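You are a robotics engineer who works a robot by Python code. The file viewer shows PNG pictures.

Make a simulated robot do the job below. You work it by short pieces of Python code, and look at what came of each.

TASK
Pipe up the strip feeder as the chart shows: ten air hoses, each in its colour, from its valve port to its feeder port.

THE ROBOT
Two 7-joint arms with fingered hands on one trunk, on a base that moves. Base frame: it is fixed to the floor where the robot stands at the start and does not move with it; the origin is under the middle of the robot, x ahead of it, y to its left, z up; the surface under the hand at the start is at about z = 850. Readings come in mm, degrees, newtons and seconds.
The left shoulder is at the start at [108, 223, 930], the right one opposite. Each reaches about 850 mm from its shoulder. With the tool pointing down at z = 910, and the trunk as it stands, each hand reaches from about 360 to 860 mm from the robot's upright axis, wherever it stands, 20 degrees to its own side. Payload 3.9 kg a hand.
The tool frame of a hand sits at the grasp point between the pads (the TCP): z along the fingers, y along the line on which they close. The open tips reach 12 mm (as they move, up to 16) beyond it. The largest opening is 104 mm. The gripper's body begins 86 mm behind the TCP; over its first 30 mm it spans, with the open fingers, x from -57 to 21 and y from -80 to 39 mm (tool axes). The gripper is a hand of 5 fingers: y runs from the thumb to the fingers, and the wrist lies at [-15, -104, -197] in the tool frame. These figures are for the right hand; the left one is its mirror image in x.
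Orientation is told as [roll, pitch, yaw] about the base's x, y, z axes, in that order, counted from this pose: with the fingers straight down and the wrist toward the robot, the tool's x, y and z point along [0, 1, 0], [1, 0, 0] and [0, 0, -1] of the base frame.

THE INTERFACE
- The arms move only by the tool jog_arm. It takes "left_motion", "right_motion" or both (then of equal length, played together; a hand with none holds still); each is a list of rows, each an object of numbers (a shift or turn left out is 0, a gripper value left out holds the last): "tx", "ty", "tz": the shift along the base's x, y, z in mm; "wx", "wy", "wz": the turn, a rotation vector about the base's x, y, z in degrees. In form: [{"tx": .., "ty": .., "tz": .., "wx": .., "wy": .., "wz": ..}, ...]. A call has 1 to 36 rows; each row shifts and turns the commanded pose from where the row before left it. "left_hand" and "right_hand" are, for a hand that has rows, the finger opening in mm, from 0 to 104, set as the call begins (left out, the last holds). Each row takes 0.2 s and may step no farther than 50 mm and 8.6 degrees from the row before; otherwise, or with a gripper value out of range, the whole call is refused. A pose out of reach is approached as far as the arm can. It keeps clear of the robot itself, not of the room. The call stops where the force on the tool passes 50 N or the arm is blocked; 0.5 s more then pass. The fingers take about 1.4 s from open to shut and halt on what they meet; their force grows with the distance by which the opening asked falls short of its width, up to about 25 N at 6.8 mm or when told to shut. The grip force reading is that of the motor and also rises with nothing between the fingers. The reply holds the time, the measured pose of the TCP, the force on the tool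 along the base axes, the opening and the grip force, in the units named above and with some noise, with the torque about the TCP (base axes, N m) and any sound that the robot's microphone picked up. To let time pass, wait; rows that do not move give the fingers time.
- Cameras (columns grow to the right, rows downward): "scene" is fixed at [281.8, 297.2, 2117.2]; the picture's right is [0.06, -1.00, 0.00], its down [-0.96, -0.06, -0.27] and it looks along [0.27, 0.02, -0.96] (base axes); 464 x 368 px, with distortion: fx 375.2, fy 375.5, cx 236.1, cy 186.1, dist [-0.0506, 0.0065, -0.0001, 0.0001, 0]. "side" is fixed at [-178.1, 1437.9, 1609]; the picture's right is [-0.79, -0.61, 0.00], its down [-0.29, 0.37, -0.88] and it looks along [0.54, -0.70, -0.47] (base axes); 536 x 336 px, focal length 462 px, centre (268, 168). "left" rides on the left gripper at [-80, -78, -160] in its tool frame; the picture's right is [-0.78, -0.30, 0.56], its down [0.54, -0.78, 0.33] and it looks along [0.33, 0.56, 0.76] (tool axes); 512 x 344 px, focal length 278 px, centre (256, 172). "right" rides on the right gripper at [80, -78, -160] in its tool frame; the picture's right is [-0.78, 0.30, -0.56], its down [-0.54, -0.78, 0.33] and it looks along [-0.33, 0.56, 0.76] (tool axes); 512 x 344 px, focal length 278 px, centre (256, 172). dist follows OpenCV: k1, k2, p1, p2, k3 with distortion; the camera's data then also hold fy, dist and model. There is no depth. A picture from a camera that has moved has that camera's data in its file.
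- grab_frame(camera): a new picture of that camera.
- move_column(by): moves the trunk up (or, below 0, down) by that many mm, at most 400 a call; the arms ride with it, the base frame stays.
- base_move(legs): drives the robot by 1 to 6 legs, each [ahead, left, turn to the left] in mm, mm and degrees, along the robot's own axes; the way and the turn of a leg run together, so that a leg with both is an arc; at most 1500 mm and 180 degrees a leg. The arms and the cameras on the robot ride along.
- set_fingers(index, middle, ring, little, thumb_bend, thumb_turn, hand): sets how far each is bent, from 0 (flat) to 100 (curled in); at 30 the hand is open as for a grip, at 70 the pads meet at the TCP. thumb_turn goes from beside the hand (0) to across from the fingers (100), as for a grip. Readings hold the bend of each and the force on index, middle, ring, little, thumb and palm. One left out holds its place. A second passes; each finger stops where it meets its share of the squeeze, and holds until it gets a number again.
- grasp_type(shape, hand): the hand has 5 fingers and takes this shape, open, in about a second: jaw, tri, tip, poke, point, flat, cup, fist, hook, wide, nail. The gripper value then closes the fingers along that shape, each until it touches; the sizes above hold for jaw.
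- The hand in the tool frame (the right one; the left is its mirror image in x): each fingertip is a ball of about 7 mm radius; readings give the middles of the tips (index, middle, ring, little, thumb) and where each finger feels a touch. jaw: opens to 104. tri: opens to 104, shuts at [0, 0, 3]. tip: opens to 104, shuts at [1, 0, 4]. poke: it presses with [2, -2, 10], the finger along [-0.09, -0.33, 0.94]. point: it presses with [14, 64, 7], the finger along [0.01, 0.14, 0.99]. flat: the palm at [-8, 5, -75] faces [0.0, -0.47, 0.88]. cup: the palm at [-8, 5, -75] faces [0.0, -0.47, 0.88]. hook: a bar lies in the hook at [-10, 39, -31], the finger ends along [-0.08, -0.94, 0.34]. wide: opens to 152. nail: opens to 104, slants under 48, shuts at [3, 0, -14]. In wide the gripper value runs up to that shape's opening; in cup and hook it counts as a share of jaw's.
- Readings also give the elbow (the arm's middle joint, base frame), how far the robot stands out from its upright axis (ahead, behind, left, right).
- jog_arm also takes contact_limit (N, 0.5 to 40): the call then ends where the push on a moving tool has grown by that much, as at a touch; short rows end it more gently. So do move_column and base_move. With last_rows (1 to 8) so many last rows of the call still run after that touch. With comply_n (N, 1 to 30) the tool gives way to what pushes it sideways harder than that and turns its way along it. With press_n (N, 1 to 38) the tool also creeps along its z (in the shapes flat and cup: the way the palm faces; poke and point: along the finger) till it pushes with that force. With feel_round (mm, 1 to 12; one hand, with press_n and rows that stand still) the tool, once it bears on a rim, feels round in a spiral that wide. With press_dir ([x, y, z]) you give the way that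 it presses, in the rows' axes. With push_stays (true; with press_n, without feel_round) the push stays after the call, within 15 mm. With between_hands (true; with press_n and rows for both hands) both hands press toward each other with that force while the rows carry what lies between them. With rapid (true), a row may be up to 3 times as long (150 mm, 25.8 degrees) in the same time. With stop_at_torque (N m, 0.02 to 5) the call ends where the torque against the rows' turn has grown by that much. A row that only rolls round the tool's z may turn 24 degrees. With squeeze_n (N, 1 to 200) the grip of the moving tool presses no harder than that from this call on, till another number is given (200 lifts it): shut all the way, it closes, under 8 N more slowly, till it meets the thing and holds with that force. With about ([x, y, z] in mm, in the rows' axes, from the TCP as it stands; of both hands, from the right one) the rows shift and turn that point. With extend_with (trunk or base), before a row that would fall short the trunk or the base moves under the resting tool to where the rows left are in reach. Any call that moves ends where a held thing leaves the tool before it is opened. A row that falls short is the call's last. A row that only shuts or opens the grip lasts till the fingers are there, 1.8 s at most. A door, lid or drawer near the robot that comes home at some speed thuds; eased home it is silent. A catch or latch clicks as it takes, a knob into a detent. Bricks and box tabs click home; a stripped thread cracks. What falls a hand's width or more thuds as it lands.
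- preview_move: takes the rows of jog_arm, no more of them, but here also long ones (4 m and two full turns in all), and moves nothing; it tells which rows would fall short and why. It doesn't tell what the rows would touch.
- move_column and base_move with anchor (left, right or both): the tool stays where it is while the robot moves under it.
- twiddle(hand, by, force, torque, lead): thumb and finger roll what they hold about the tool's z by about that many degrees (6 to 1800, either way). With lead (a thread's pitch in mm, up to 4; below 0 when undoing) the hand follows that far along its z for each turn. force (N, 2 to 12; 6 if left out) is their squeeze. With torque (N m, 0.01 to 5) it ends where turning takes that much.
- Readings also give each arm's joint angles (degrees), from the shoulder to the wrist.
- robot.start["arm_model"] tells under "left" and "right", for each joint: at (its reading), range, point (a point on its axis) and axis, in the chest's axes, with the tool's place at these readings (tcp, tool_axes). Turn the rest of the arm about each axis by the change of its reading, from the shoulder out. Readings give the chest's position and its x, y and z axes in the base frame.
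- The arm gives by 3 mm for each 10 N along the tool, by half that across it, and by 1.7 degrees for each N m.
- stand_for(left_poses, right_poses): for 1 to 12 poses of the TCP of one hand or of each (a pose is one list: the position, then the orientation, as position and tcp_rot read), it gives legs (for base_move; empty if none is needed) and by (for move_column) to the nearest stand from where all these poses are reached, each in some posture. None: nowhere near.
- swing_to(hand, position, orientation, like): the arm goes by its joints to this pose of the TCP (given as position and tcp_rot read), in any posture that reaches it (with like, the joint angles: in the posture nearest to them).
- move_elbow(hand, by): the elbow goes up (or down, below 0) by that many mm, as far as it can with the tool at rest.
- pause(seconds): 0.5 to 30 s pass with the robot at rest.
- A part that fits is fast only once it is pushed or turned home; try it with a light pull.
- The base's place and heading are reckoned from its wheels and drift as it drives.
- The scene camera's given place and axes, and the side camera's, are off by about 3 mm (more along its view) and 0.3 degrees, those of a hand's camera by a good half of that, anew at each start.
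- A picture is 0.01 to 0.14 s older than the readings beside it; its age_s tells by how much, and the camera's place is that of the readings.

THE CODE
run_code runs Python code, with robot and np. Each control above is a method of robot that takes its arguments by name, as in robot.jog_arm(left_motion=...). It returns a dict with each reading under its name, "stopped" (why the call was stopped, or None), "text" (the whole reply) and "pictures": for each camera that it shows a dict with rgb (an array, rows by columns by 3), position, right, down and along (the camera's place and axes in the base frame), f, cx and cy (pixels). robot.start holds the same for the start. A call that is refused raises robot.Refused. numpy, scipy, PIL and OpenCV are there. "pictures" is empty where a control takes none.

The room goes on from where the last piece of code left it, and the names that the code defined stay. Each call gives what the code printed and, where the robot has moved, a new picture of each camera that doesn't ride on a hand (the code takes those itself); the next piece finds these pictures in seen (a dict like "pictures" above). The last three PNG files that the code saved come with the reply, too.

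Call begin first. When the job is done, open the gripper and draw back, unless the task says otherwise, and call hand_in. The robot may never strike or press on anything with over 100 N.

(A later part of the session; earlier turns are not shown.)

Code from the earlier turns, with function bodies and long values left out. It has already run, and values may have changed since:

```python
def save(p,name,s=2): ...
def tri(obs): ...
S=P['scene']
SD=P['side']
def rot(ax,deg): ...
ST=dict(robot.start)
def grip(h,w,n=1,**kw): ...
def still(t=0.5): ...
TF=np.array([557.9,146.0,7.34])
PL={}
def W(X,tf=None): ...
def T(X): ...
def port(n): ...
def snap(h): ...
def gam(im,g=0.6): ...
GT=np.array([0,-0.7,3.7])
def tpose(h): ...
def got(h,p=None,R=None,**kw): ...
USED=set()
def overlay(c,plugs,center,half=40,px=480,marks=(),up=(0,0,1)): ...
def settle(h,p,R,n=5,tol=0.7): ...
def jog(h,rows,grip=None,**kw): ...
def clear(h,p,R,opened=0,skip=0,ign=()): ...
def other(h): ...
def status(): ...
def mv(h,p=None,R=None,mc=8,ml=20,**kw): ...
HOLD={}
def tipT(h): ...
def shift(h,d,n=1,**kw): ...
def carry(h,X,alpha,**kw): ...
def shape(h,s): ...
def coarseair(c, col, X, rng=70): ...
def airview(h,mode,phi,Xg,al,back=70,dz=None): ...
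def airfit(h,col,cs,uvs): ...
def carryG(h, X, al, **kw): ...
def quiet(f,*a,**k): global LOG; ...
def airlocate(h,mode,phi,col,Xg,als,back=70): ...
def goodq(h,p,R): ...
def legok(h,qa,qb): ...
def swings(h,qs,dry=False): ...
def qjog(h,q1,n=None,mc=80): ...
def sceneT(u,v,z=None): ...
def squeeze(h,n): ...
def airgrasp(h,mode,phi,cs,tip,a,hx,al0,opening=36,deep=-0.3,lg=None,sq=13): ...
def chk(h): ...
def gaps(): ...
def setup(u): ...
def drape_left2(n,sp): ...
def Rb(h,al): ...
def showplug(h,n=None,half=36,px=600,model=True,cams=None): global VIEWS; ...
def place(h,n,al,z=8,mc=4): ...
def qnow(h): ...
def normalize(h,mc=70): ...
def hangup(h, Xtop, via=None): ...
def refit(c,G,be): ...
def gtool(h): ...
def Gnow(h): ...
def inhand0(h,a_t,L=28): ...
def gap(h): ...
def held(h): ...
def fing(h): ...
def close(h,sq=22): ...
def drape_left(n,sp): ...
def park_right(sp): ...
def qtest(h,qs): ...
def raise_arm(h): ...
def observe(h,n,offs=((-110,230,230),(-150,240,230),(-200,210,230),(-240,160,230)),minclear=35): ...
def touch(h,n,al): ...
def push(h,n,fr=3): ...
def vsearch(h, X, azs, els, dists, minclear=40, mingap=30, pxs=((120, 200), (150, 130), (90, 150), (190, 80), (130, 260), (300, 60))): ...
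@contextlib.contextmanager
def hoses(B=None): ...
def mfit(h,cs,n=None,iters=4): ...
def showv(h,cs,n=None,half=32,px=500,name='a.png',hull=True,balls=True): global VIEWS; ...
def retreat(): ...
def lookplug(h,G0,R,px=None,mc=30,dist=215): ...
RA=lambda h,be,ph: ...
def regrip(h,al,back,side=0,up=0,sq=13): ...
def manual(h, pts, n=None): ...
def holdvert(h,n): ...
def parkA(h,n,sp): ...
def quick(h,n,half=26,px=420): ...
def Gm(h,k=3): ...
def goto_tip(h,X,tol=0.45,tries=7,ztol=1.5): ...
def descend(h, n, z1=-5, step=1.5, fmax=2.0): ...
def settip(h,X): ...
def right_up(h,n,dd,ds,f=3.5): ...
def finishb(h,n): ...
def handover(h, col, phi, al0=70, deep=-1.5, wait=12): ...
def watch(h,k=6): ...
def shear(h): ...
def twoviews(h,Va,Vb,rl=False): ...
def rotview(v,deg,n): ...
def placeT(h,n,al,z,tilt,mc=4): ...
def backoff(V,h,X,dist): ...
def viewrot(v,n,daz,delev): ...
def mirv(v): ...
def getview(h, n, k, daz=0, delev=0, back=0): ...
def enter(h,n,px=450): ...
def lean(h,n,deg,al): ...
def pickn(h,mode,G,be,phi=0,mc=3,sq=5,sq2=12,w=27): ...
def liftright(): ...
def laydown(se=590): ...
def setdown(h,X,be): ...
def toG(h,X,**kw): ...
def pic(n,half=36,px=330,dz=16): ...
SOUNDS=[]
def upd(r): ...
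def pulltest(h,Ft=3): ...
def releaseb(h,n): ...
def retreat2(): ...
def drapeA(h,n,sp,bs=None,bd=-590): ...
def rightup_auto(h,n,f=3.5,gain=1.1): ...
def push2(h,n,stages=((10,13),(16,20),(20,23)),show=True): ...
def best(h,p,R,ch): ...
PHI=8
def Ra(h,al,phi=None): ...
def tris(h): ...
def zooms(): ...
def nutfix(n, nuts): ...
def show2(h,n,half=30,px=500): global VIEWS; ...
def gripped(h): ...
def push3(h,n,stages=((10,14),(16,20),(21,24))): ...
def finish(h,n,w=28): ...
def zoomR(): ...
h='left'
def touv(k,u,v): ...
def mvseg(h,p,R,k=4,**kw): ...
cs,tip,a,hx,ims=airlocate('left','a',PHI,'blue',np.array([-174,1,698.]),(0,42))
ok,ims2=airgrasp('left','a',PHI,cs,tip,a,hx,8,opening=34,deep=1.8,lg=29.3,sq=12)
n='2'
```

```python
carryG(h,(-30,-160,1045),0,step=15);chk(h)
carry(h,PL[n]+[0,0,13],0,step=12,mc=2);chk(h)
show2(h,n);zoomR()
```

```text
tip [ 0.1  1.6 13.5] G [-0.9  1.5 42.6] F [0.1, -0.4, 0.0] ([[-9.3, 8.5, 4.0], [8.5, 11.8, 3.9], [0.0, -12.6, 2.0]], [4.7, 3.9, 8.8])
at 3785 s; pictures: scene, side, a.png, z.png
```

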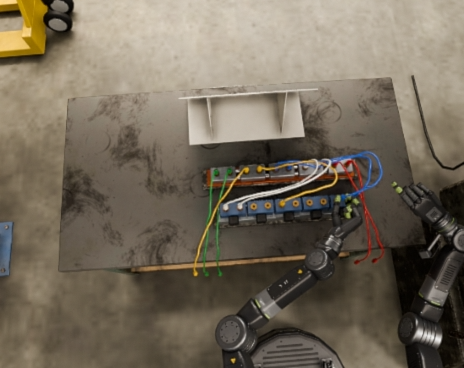

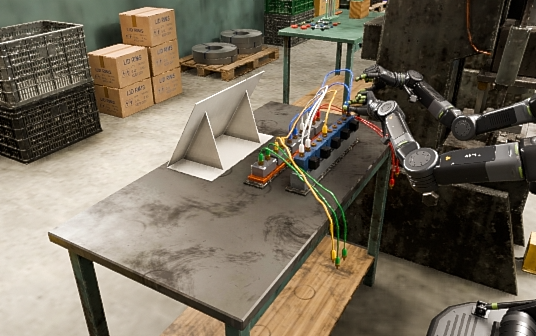

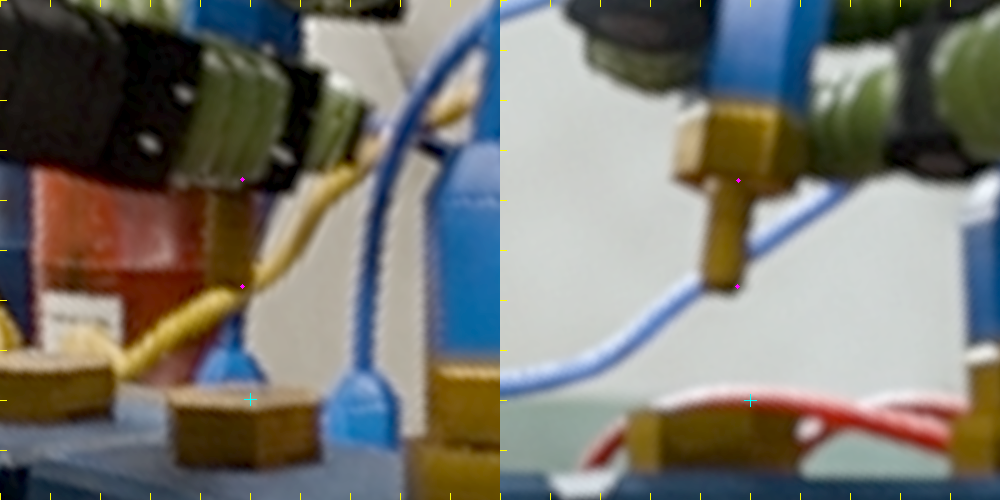

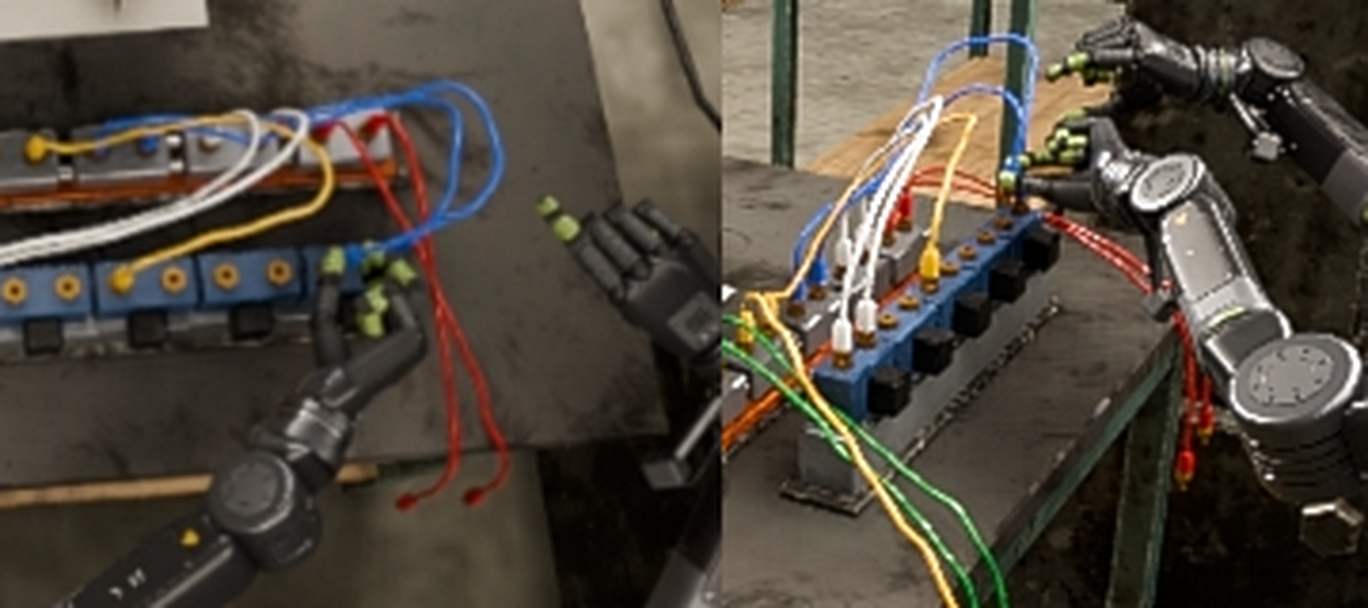

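```python
nutfix(n,[(246,398),(713,408)]);manual(h,[(0,228,288),(None,232,200),(0,722,293),(13,734,185),(None,741,125)],n)
place(h,n,0,z=5,mc=1);show2(h,n)
```

```text
tip [-2.7  0.  13.4] tilt d 1.3 s 6.0 | phi 8.9 L 28.8 off [-0.9  4.5 -2.3] res [0.0, 0.2, 0.0, 0.1, -0.2, -0.1, 0.1, -0.3]
  centred [-1.3  0.2  4.5] 2
  tip [-1.2  0.3  4.6] G [ 1.4  5.  33.4] F [-0.6, -0.7, -0.6] ([[-9.3, 8.5, 4.0], [8.5, 11.8, 3.9], [0.0, -12.6, 2.0]], [4.8, 4.0, 8.8])
at 3788 s; pictures: scene, side, a.png
```

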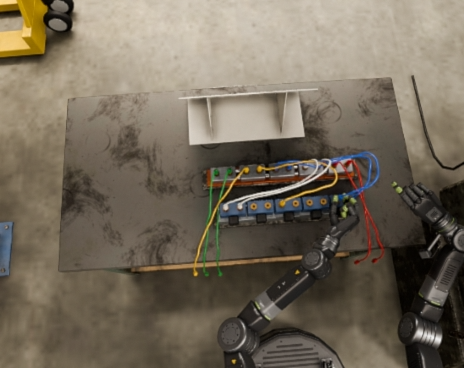

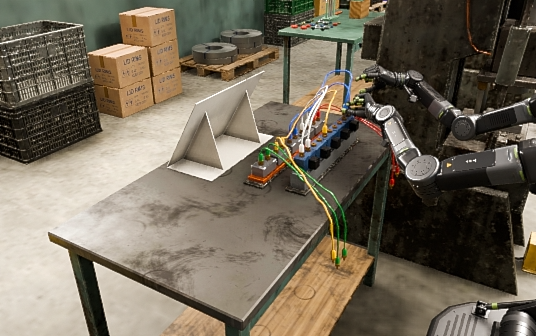

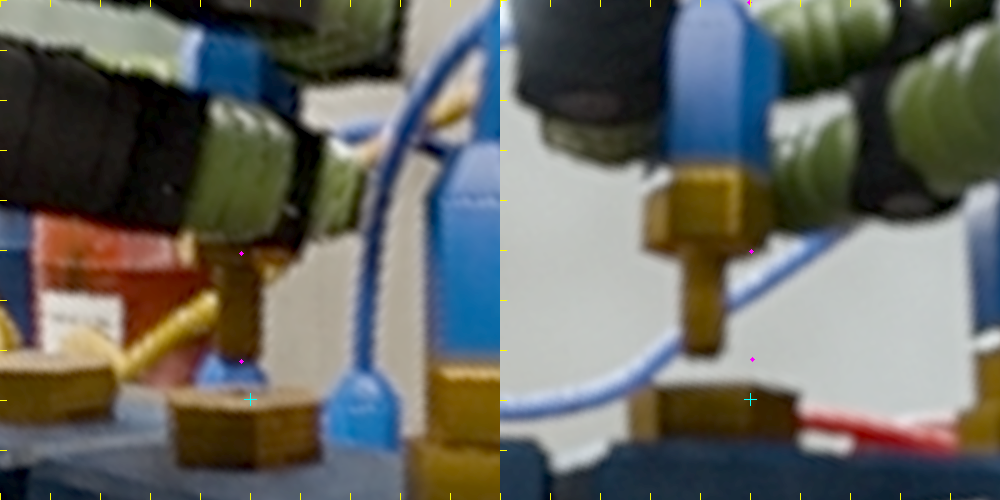

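```python
settip(h,PL[n]+[-0.1,1.5,4.2])
shift(h,[0.5,-1.4,-1.5],2,contact_limit=2.5)
r=shift(h,[0,0,-9],9,contact_limit=2.5);print(r['stopped']);show2(h,n)
```

```text
stopped in row 9 (left hand): the force on the tool changed by as much as was asked; the commanded pose now lies on the row's line, as far along as the tool got
  tip [ 2.3 -0.7 -3.3] G [ 3.9  2.6 25.7] F [-0.2, -0.7, 0.7] ([[-9.9, 8.9, 4.4], [8.5, 11.8, 3.9], [0.0, -12.6, 2.0]], [4.7, 4.0, 9.4])
at 3791 s; pictures: scene, side, a.png
```

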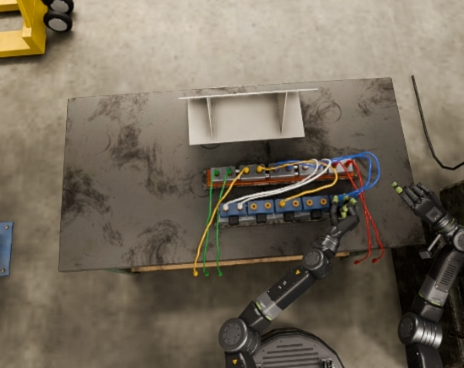

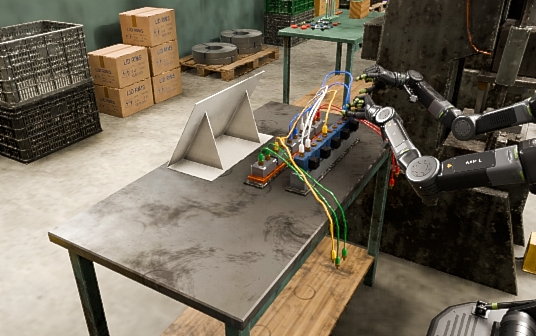

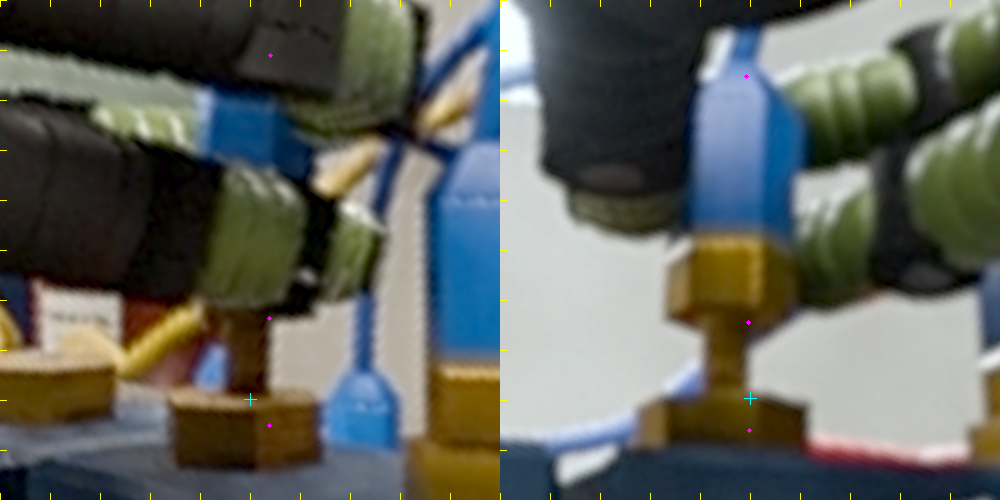

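```python
settip(h,PL[n]+[0,0,-3.8]);ok=push3(h,n);print(ok)
if ok: print(finish(h,n,w=26))
```

```text
press 10 [-1.5  0.1 -8.3] [0.7, -0.2, 7.6] ([[-9.1, 8.7, 4.0], [8.7, 11.8, 3.9], [1.9, -12.9, 3.1]], [6.9, 7.8, 14.7])
  press 16 [-1.7 -0.4 -8.8] [1.6, 0.3, 16.3] ([[-11.7, 7.6, 4.0], [7.6, 12.2, 2.5], [1.6, -13.1, 2.7]], [10.2, 9.8, 21.1])
  press 21 [ -1.4  -1.9 -13.8] [-0.3, 1.4, 15.0] ([[-10.1, 6.8, 4.2], [7.5, 11.4, 2.3], [6.5, -13.0, 2.1]], [11.6, 10.6, 25.0])
   []
  tip [ -1.4  -1.8 -14.3] G [ 2.7  1.2 19.1] F [-1.4, 1.9, 15.3] ([[-7.9, 7.8, 4.6], [7.5, 11.4, 2.3], [7.2, -11.3, 2.8]], [11.6, 10.6, 25.1])
False
at 3798 s; pictures: scene, side, a.png
```

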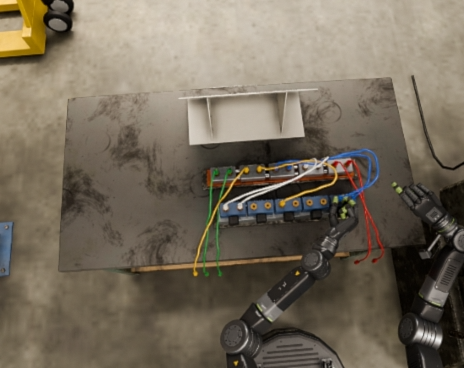

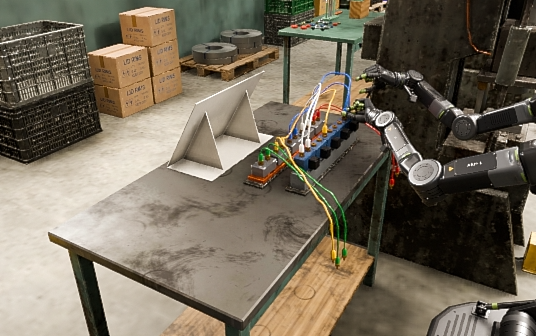

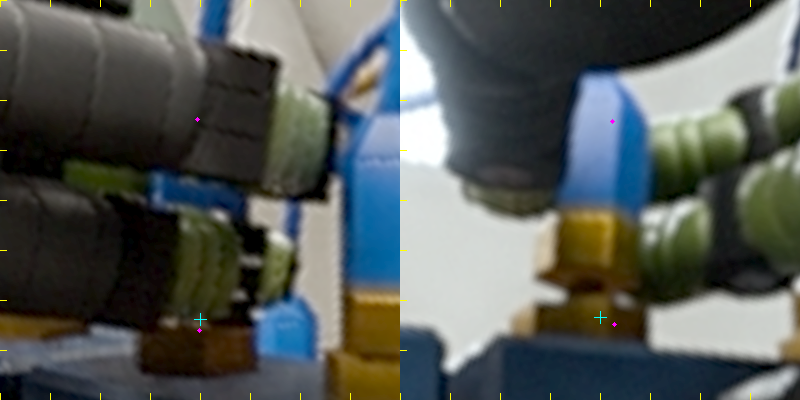

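```python
def unload(h,lim=2.5):
    for i in range(14):
        jog(h,[dict(tz=1.5 if ST[h+'_force'][2]<8 else 2.5)]+[{}]*2)
        if ST[h+'_force'][2]<lim: break
def reopen(h,n,G,al=0,w=27):
    global Rg
    unload(h);print(ST[h+'_force'],Gnow(h)-PL[n])
    grip(h,w,3);still(1)
    Rg=Ra(h,al);G1=PL[n]+G;got(h,G1-Rg@GT,Rg,step=4,ang=2);settle(h,G1-Rg@GT,Rg,n=3,tol=0.7)
    show2(h,n,half=36)
def reclose(h,n,G,stages=((10,18),(17,24),(22,24))):
    G1=PL[n]+G;got(h,G1-Rg@GT,Rg,step=3,ang=2);settle(h,G1-Rg@GT,Rg,n=4,tol=0.6)
    quiet(close,h,12);squeeze(h,12);fing(h)
    p_,R_=tpose(h);HOLD[h]=(R_.T@(PL[n]+[0,0,-9.5]-p_),R_.T@np.array([0,0,-1.]))
    return push3(h,n,stages=stages)
reopen(h,n,np.array([1.0,2.5,22]))
```

```text
[-1.2, 1.6, 0.6] [ 2.6  4.4 19.6]
  tip [-1.3  3.6 -7.8] G [ 2.3  2.2 23.5] F [-3.6, -0.1, 1.1] ([[-8.0, 20.9, 3.9], [9.3, 21.6, 4.0], [1.9, -22.0, 2.4]], [0.0, 3.5, 0.1])
at 3811 s; pictures: scene, side, a.png
```

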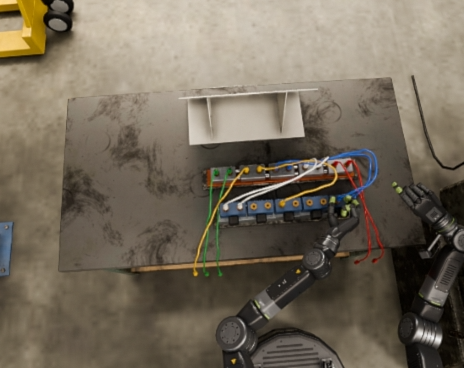

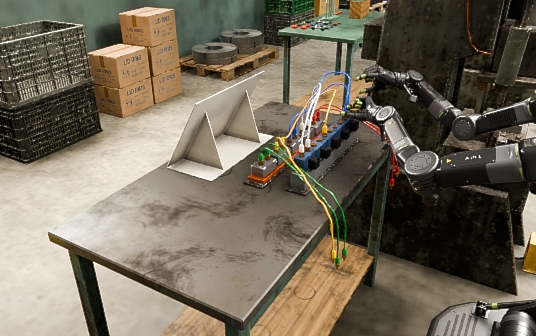

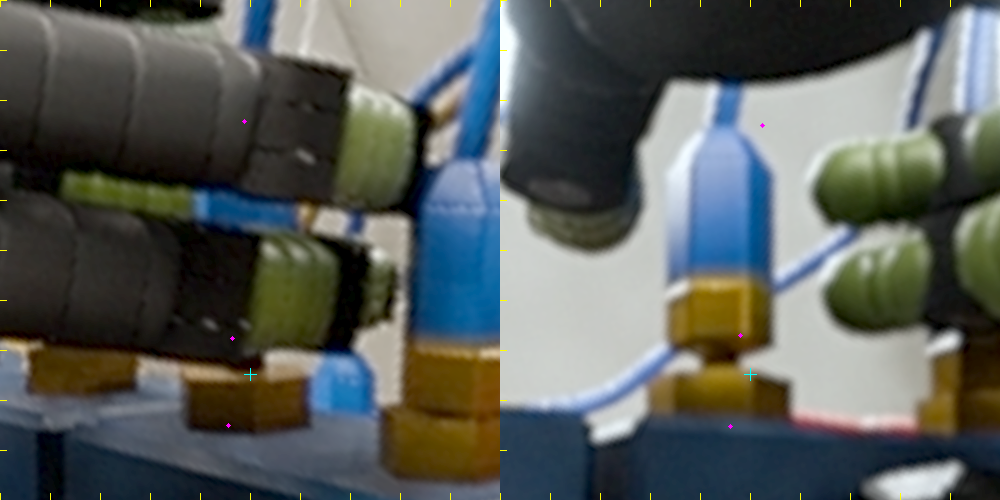

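```python
ok=reclose(h,n,np.array([0.5,3.8,22.3]));print(ok)
```

```text
gap 23.5 gf 12.0 ff [5.5, 4.9, 0.0, 0.0, 11.0, 0.0] tips [-8.0, 11.5, 3.7] [9.3, 11.4, 3.2] [0.7, -12.0, 3.0] G [   0.1 -150.5  994.5] F [0.1, 0.1, 0.3]
  press 10 [  0.4  -1.1 -10.2] [1.2, 1.3, 10.1] ([[-8.5, 11.1, 3.5], [9.3, 11.4, 3.2], [1.3, -11.6, 2.8]], [7.5, 9.7, 16.9])
  press 17 [  0.4  -0.1 -12.8] [2.3, 0.2, 17.6] ([[-7.2, 10.3, 2.5], [11.7, 11.3, 2.5], [2.0, -11.1, 2.2]], [10.9, 12.6, 23.0])
  press 22 [  0.5  -0.1 -16.3] [1.9, 1.5, 19.4] ([[-7.2, 10.3, 2.5], [7.2, 11.0, 2.7], [5.2, -12.5, 2.3]], [10.5, 11.9, 24.3])
   []
  tip [  0.5  -0.1 -16.7] G [-0.3  4.2 18.8] F [1.6, 1.7, 19.5] ([[-7.2, 10.3, 2.5], [7.2, 11.0, 2.7], [6.3, -12.2, 2.6]], [10.2, 12.0, 24.3])
False
at 3823 s; pictures: scene, side, a.png
```

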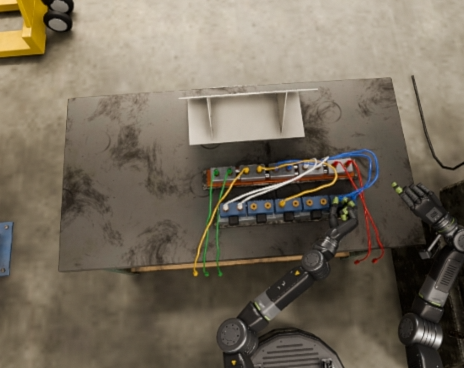

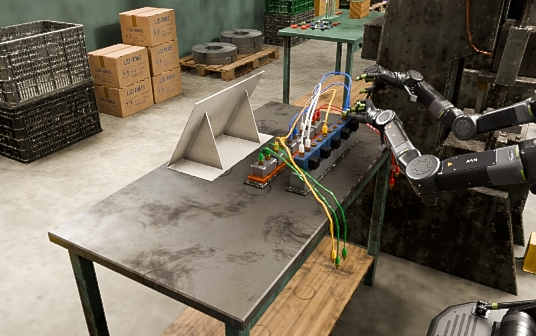

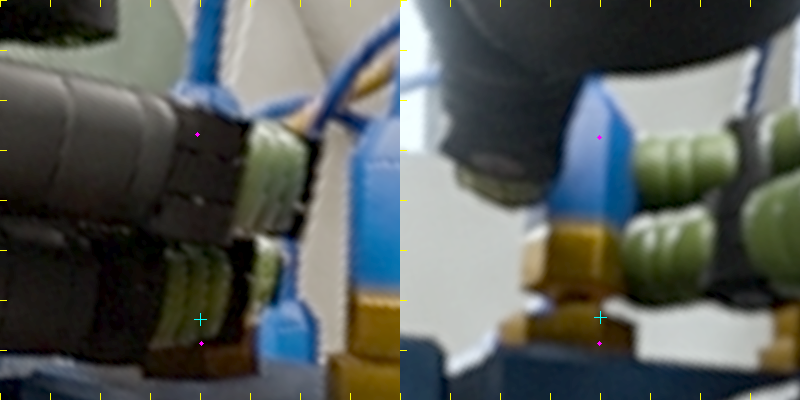

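```python
k0=len(SOUNDS)
d=rot('z',TF[2])@np.array([0,2.2,0.])
r=jog(h,[dict(tx=d[0]/3,ty=d[1]/3)]*3+[{}]*2,press_n=21,press_dir=[0,0,-1]);print(tipT(h)-PL[n],ST[h+'_force'],tris(h),[s[1] for s in SOUNDS[k0:]])
if not any('snap' in s[1] for s in SOUNDS[k0:]):
    r=jog(h,[{}]*5,press_n=26,press_dir=[0,0,-1]);print(tipT(h)-PL[n],ST[h+'_force'],tris(h),[s[1] for s in SOUNDS[k0:]])
show2(h,n)
```

```text
[  0.3  -0.1 -18.7] [1.8, 0.0, 21.1] ([[-8.1, 10.3, 3.4], [7.2, 11.0, 2.7], [6.3, -12.2, 2.6]], [10.7, 12.4, 23.3]) []
[  0.4  -2.5 -20.2] [3.0, -2.0, 24.1] ([[-8.1, 10.3, 3.4], [7.2, 11.0, 2.7], [9.1, -10.8, 1.6]], [11.0, 12.5, 23.4]) []
  tip [  0.4  -2.6 -20.5] G [-0.4  1.4 16.7] F [2.5, -0.8, 23.2] ([[-8.1, 10.3, 3.4], [7.2, 11.0, 2.7], [10.2, -11.1, 2.1]], [10.8, 12.4, 23.6])
at 3826 s; pictures: scene, side, a.png
```

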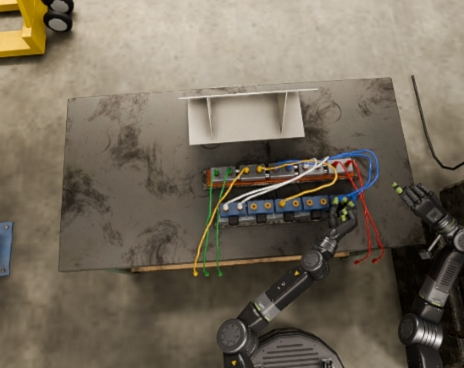

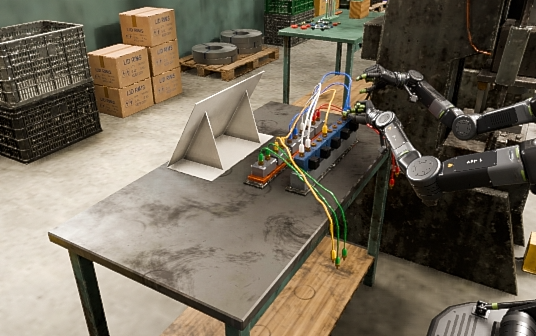

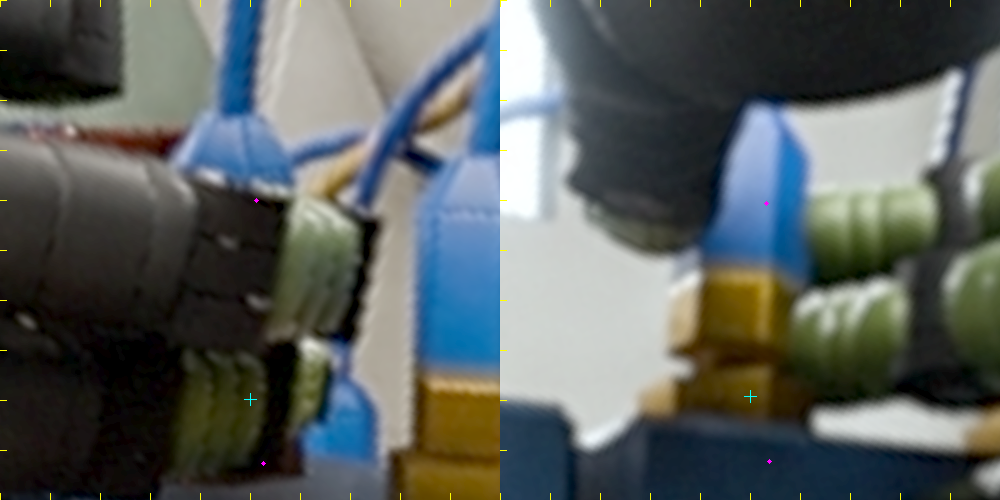

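```python
def reopen(h,n,G,al=0,w=25,roll=9):
    global Rg
    unload(h);print(ST[h+'_force'],Gnow(h)-PL[n])
    grip(h,w,3);still(1)
    Rg=rot('x',-roll if h=='left' else roll)@Ra(h,al);G1=PL[n]+G;got(h,G1-Rg@GT,Rg,step=4,ang=2);settle(h,G1-Rg@GT,Rg,n=3,tol=0.7)
    show2(h,n,half=36)
reopen(h,n,np.array([0,5,25.0]))
```

```text
[2.7, -3.6, 2.1] [-0.5  3.  17.8]
  tip [-0.3 -3.7 -7.2] G [-0.6  5.3 23.9] F [-0.9, 0.0, -0.3] ([[-8.2, 19.5, 4.2], [8.5, 19.6, 4.4], [-0.6, -20.9, 1.7]], [0.0, 0.0, 0.0])
at 3839 s; pictures: scene, side, a.png
```

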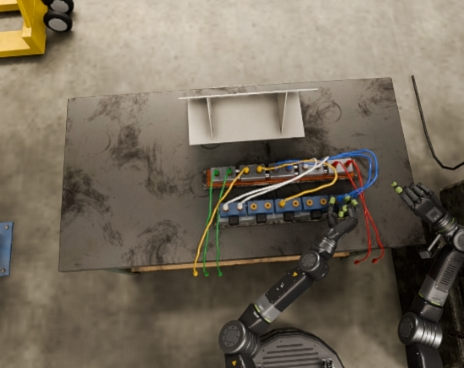

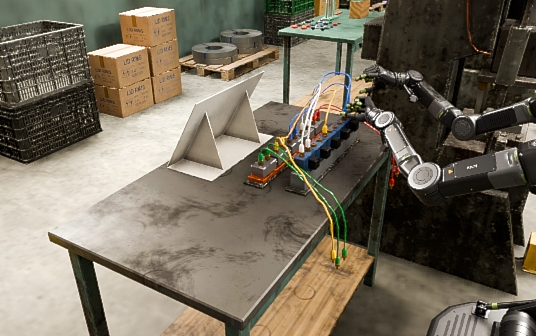

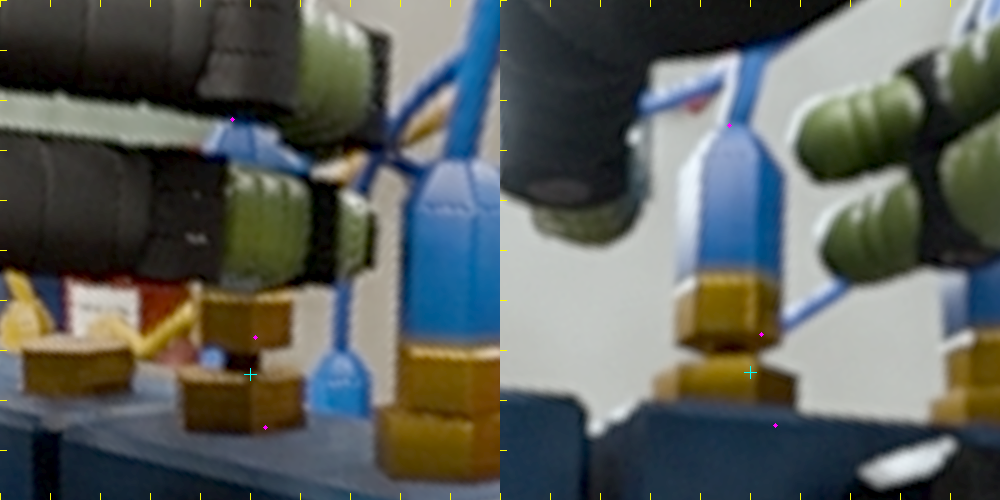

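```python
ok=reclose(h,n,np.array([-0.3,5.3,22.8]),stages=((12,24),(23,24)));print(ok)
```

```text
gap 23.7 gf 11.6 ff [5.8, 5.9, 0.0, 0.1, 10.8, 0.1] tips [-9.2, 10.0, 3.9] [9.3, 11.0, 3.3] [0.0, -13.2, 3.3] G [  -1.5 -149.9  992.9] F [0.3, 0.6, 1.2]
  press 12 [ 0.2  0.4 -9.9] [1.7, 0.9, 12.4] ([[-7.2, 10.0, 4.1], [12.0, 11.3, 4.4], [2.4, -11.4, 2.3]], [10.5, 15.3, 23.0])
  press 23 [  0.5  -1.3 -14.7] [2.4, 1.7, 20.2] ([[-6.0, 9.4, 4.3], [12.0, 11.3, 4.4], [3.9, -11.8, 2.2]], [10.4, 16.8, 22.6])
   ['heard: snap']
  tip [  0.4  -1.4 -14.8] G [-1.7  2.8 20. ] F [1.8, 1.0, 21.2] ([[-6.0, 9.4, 4.3], [12.0, 11.3, 4.4], [3.9, -11.8, 2.2]], [10.2, 16.8, 22.8])
True
at 3850 s; pictures: scene, side, a.png
```

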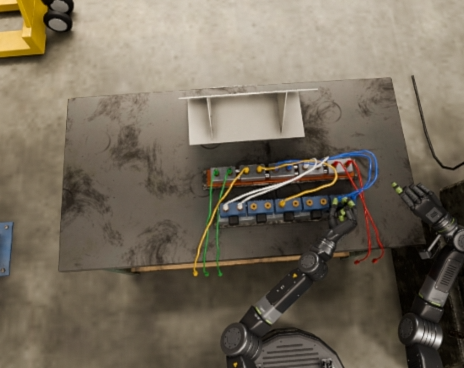

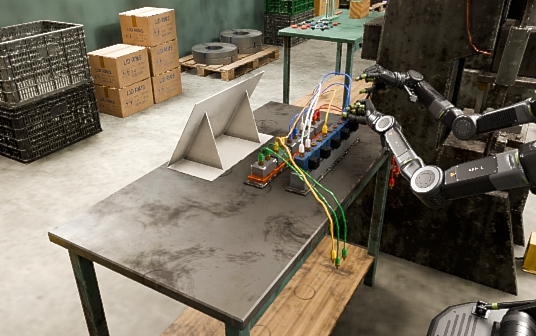

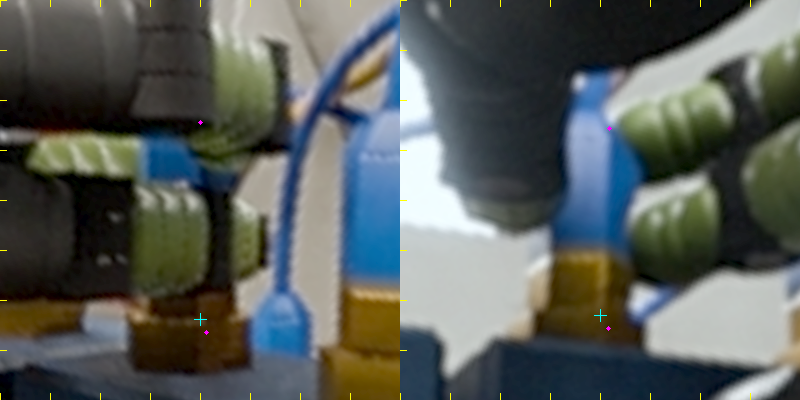

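```python
print(finish(h,n,w=25));zoomR()
```

```text
pull F -5.0 dz 6.4
  open F [1.0, 0.5, -0.6] [0.0, 0.1, 0.0]
   None [-0.1, 0.1, 0.4]
   None [0.2, -1.2, -0.7]
True
at 3866 s; pictures: scene, side, a.png, z.png
```

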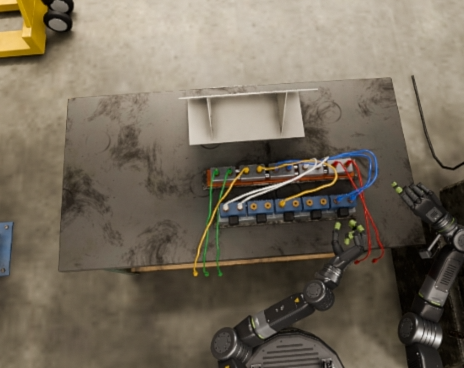

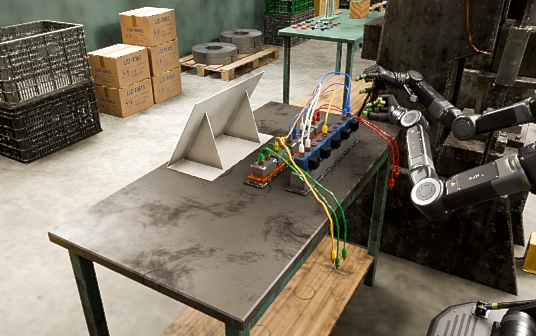

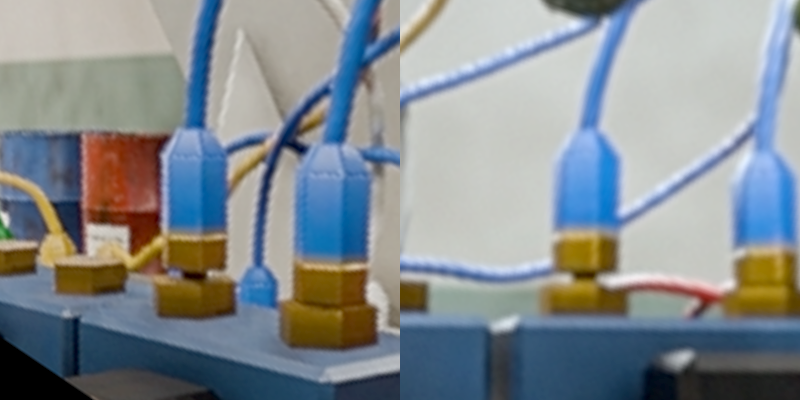

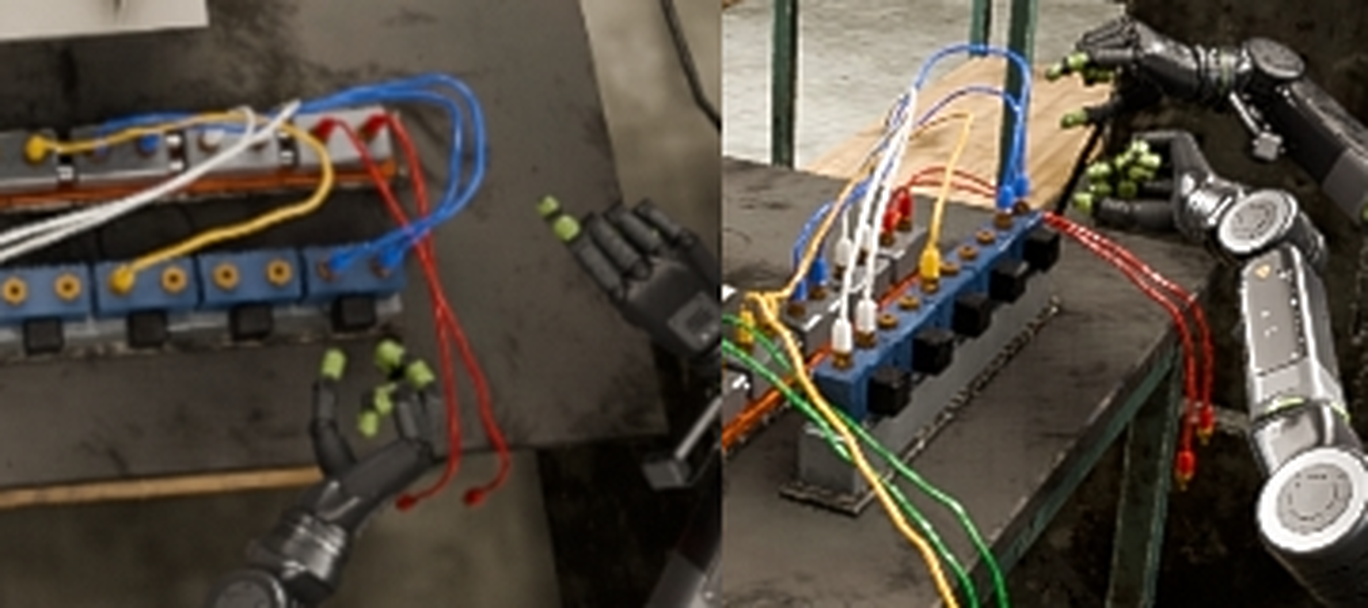

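```python
print(SOUNDS[-12:])
cs=[snap('right'),snap('left')]
save(np.hstack([gam(overlay(c,[],port('2')+[0,-15,12],half=45,px=700)['ov'],0.7) for c in cs]),'a.png',1)
```

```text
[(None, 'heard: snap'), (None, 'heard: snap'), (None, 'heard: snap'), (None, 'heard: snap'), (None, 'heard: snap'), (None, 'heard: snap')]
at 3866 s; pictures: a.png
```

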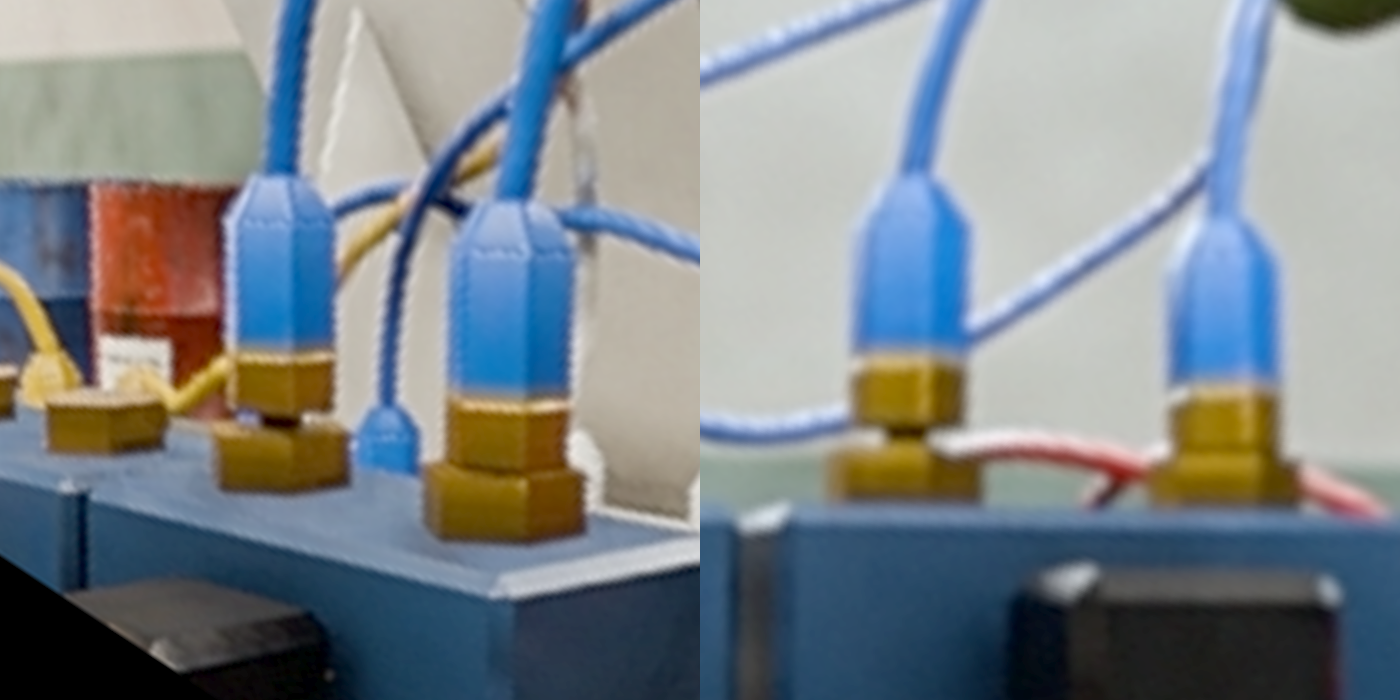

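```python
G1=PL[n]+[-0.3,5.3,22.8]
got(h,G1-Rg@GT+[-35,0,2],Rg,step=12);r=shift(h,[30,0,-2],6,contact_limit=3);print(r['stopped'])
got(h,G1-Rg@GT,Rg,step=3,ang=2);settle(h,G1-Rg@GT,Rg,n=3,tol=0.7)
p_,R_=tpose(h);HOLD[h]=(R_.T@(PL[n]+[0,0,-9.5]-p_),R_.T@np.array([0,0,-1.]))
show2(h,n,half=36)
```

```text
None
  tip [-0.2  0.  -9.4] G [-1.6  2.6 22.2] F [-0.2, 0.6, 0.0] ([[-9.0, 18.6, 4.4], [8.6, 19.8, 3.9], [-0.1, -21.6, 3.5]], [0.0, 0.0, 0.1])
at 3872 s; pictures: scene, side, a.png
```

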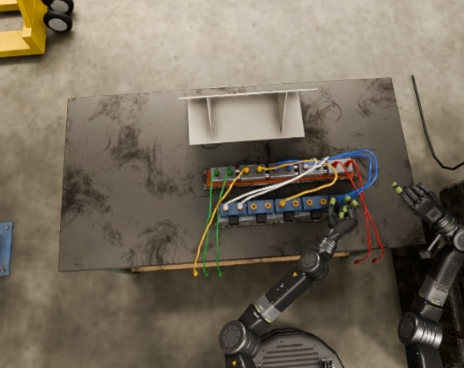

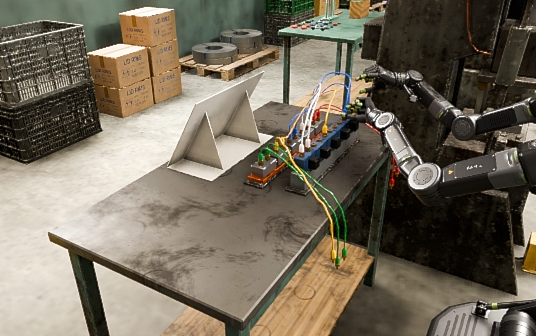

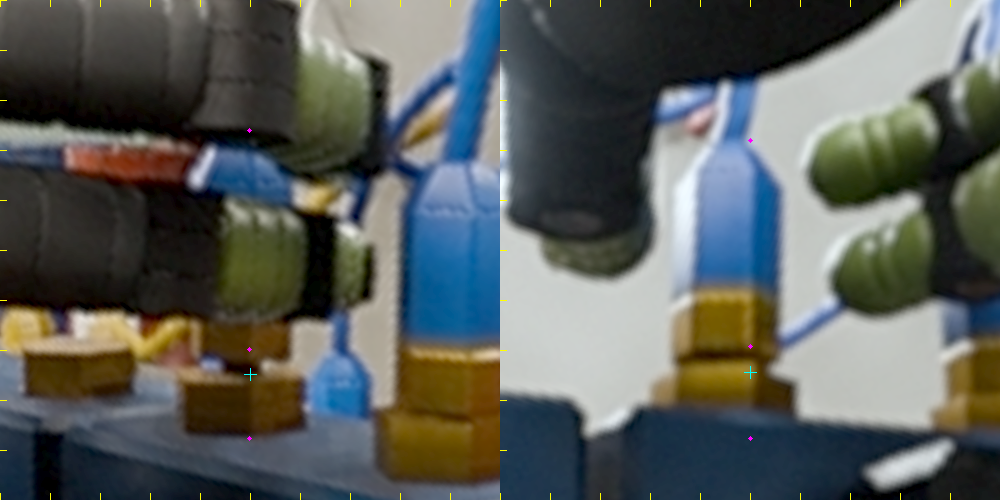

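```python
ok=reclose(h,n,np.array([-0.3,5.3,22.0]),stages=((12,24),(23,24)));print(ok)
```

```text
gap 23.7 gf 12.1 ff [6.4, 4.1, 0.0, 0.0, 10.8, 0.0] tips [-8.5, 10.4, 3.6] [8.7, 11.9, 2.7] [0.3, -12.5, 3.3] G [   0.3 -149.   992.3] F [0.4, 0.4, -0.4]
  press 12 [  0.1  -2.4 -11.4] [1.3, 0.4, 12.3] ([[-6.7, 9.9, 4.4], [8.6, 11.7, 3.8], [1.4, -11.6, 3.0]], [11.0, 17.3, 22.8])
  press 23 [ -0.3  -2.5 -18.4] [1.7, 2.0, 18.8] ([[-9.6, 7.7, 4.5], [9.6, 12.3, 3.5], [6.9, -12.4, 2.3]], [12.0, 11.3, 23.9])
   []
  tip [ -0.3  -2.6 -18.5] G [-0.2  3.8 15.3] F [2.3, 1.6, 18.4] ([[-9.6, 7.7, 4.5], [9.6, 12.3, 3.5], [6.9, -12.4, 2.3]], [11.9, 11.1, 23.9])
False
at 3883 s; pictures: scene, side, a.png
```

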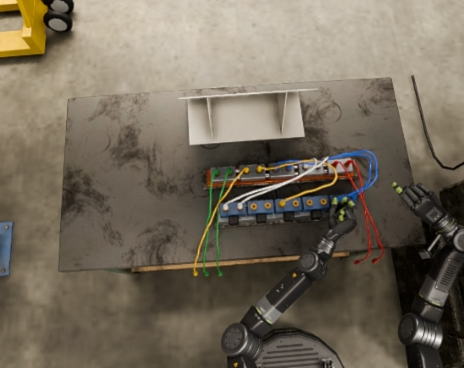

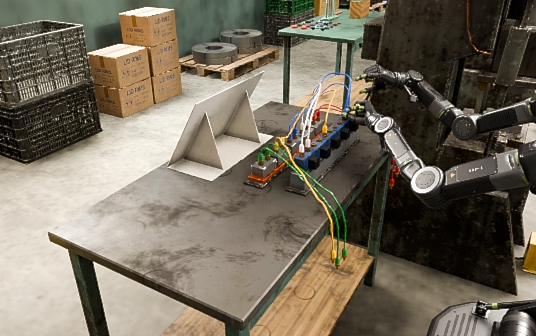

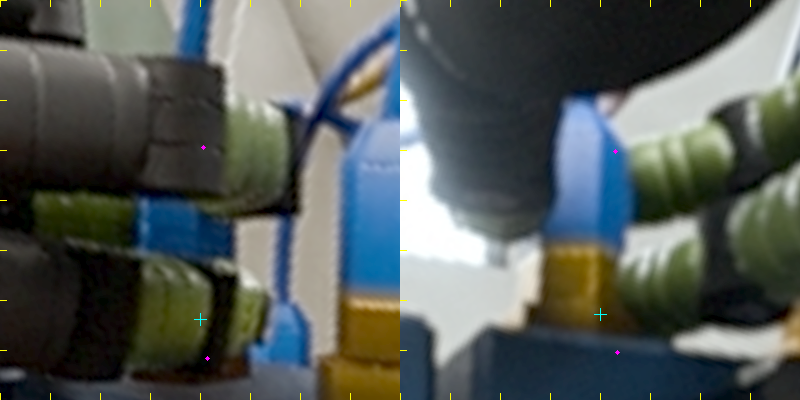

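```python
def finish2(h,n,w=25):
    unload(h,4);grip(h,w);still();print('  open F',ST[h+'_force'],tris(h)[1])
    USED.add(n);HOLD[h]=None
    r=shift(h,[-30,0,3],5,contact_limit=3);print('  ',r['stopped'],ST[h+'_force'])
    r=shift(h,[-50,0,20],4,contact_limit=3);print('  ',r['stopped'],ST[h+'_force'])
    still(3);cs=[snap(other(h)),snap(h)]
    save(np.hstack([gam(overlay(c,[],port(n)+[0,0,14],half=50,px=600)['ov'],0.7) for c in cs]),'a.png',1)
finish2(h,n);print(len(SOUNDS))
```

```text
open F [0.6, -0.1, -0.2] [0.0, 0.4, 0.1]
   None [-0.3, 0.0, -0.2]
   None [-1.0, -0.4, 0.4]
6
at 3896 s; pictures: scene, side, a.png
```

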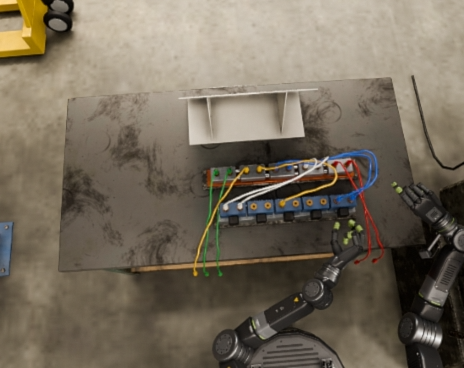

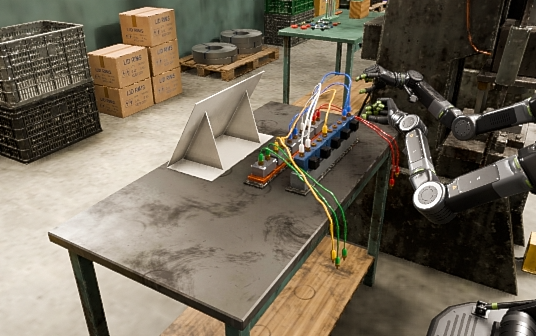

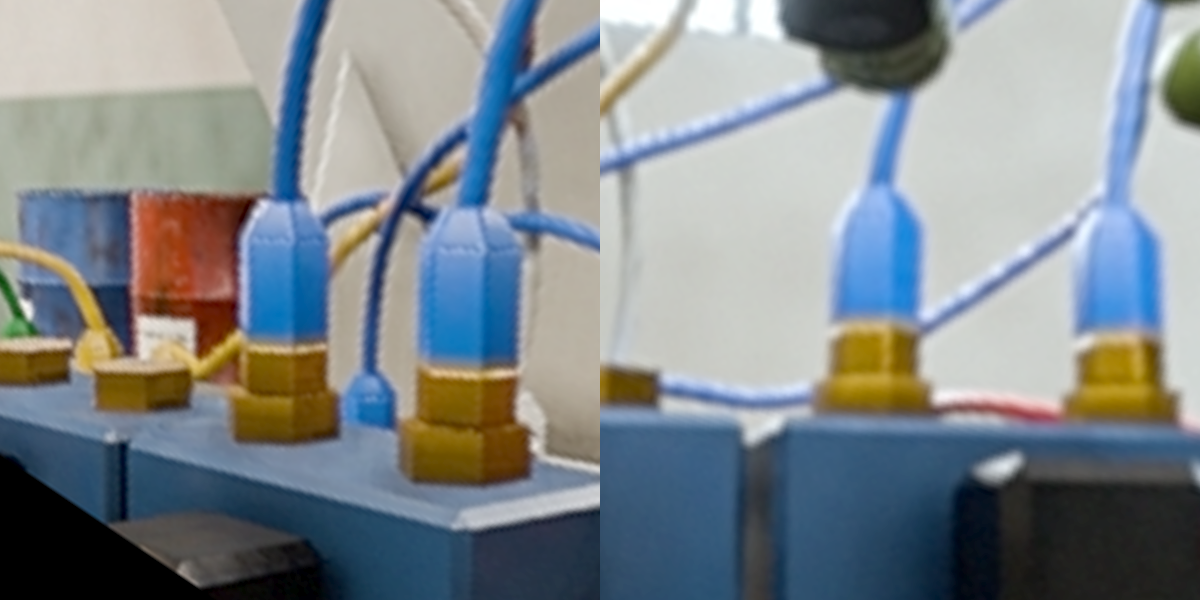

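```python
for a_,b_ in [((368.4,152.4),(339.2,72.4)),((368,158),(340,84)),((335,170),(335,90.5))]:
    X,res=tri([(S,*a_),(SD,*b_)]);print(T(X),res)
mv('left',[-180,-60,1060],step=30);mv('left',[-270,150,1080],Ra('left',0,45),step=30)
h='right'
mvseg('right',[-120,-330,1100],tpose('right')[1],k=2,step=25)
shape('right','tri');grip('right',34)
mvseg('right',[-230,-300,1000],Ra('right',-40,25),k=4,step=25)
mvseg('right',[-255,-290,850],Ra('right',-45,15),k=2,step=25)
status()
```

```text
[  89.1 -220.6 1116.8] [20.2, 20.2]
[  89.  -236.5 1067.3] [20.5, 20.5]
[  59.7 -128.7 1076. ] [16.1, 16.1]
  seg (136, 'guard', 4) [ 49  14  22  80  82 -72 -83]
  seg (106, 'guard', 5) [ 42  16  25  96  83 -74 -72]
  seg (110, 'guard', 6) [ 36  18  22 111  68 -74 -66]
  seg (123, 'guard', 0) [ 30  20  16 125  51 -76 -60]
  seg (128, 'guard', 0) [ 26  20   6 135  30 -81 -56]
  seg (138, 'guard', 0) [ 24  19  -8 141   5 -88 -55]
  seg (178, 'guard', 0) [  5  17 -12 138 -11 -66 -52]
right t 3914.5 p [339.6, -172.9, 851.2] rpy [-75.2, -0.5, 52.2] F [1.0, 0.2, 0.3] w 32.1 gf 0.1 q [-7.4, 12.4, -15.3, 129.3, -32.3, -45.5, -42.5] stop None
   err 4.2 mm 0.5 deg
  seg (243, 'guard', 0) [ -7  12 -15 129 -32 -46 -42]
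left [-271.9  149.1 1081.1] elbow [-543.1  471.  1077.6] hand (239.2, 'sol', 0) links (390, 'table', 0) q [ 69  66 -36 129  88 -66 -45]
right [-252.8 -286.7  851.2] elbow [-724.9 -335.   810. ] hand (86.5, 'table', 0) links (243, 'guard', 0) q [ -7  12 -15 129 -32 -46 -42]
at 3915 s; pictures: scene, side
```

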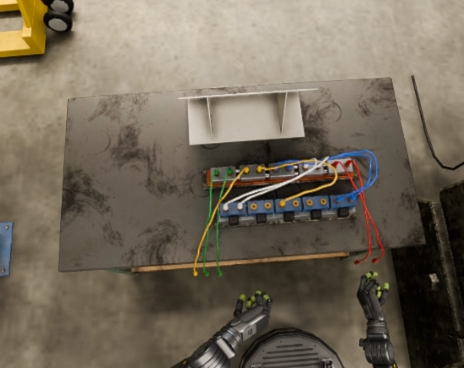

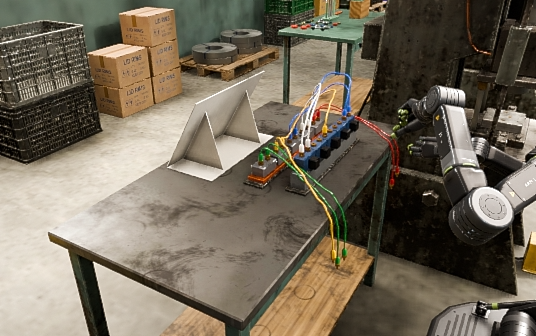

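```python
Xg=np.array([-175,-345,722.]);cs=[]
for al in (-38,-70):
    airview(h,'a',PHI,Xg+[-10,0,0],al,back=70);still(2);cs.append(snap(h));print(qnow(h).round(),clear(h,*tpose(h)))
us=[coarseair(c,'red',W(Xg),rng=30)[0] for c in cs]
tip,a,hx,ims=airfit(h,'red',cs,us)
save(np.hstack(ims),'a.png',1);save(np.hstack([gam(c['rgb'],0.75) for c in cs]),'b.png',1.3)
```

```text
[-14.   8.  -7. 110. -51. -13. -28.] (87.3, 'apron', 0)
[ 15.  13. -43.  91. -66. -75.   3.] (45.3, 'table', 12)
  air G [-181.1 -330.9  712.9] axis [-0.08, -0.07, -0.99] tri [0.5, 0.5] hex 2 (2.7)
at 3923 s; pictures: scene, side, a.png, b.png
```

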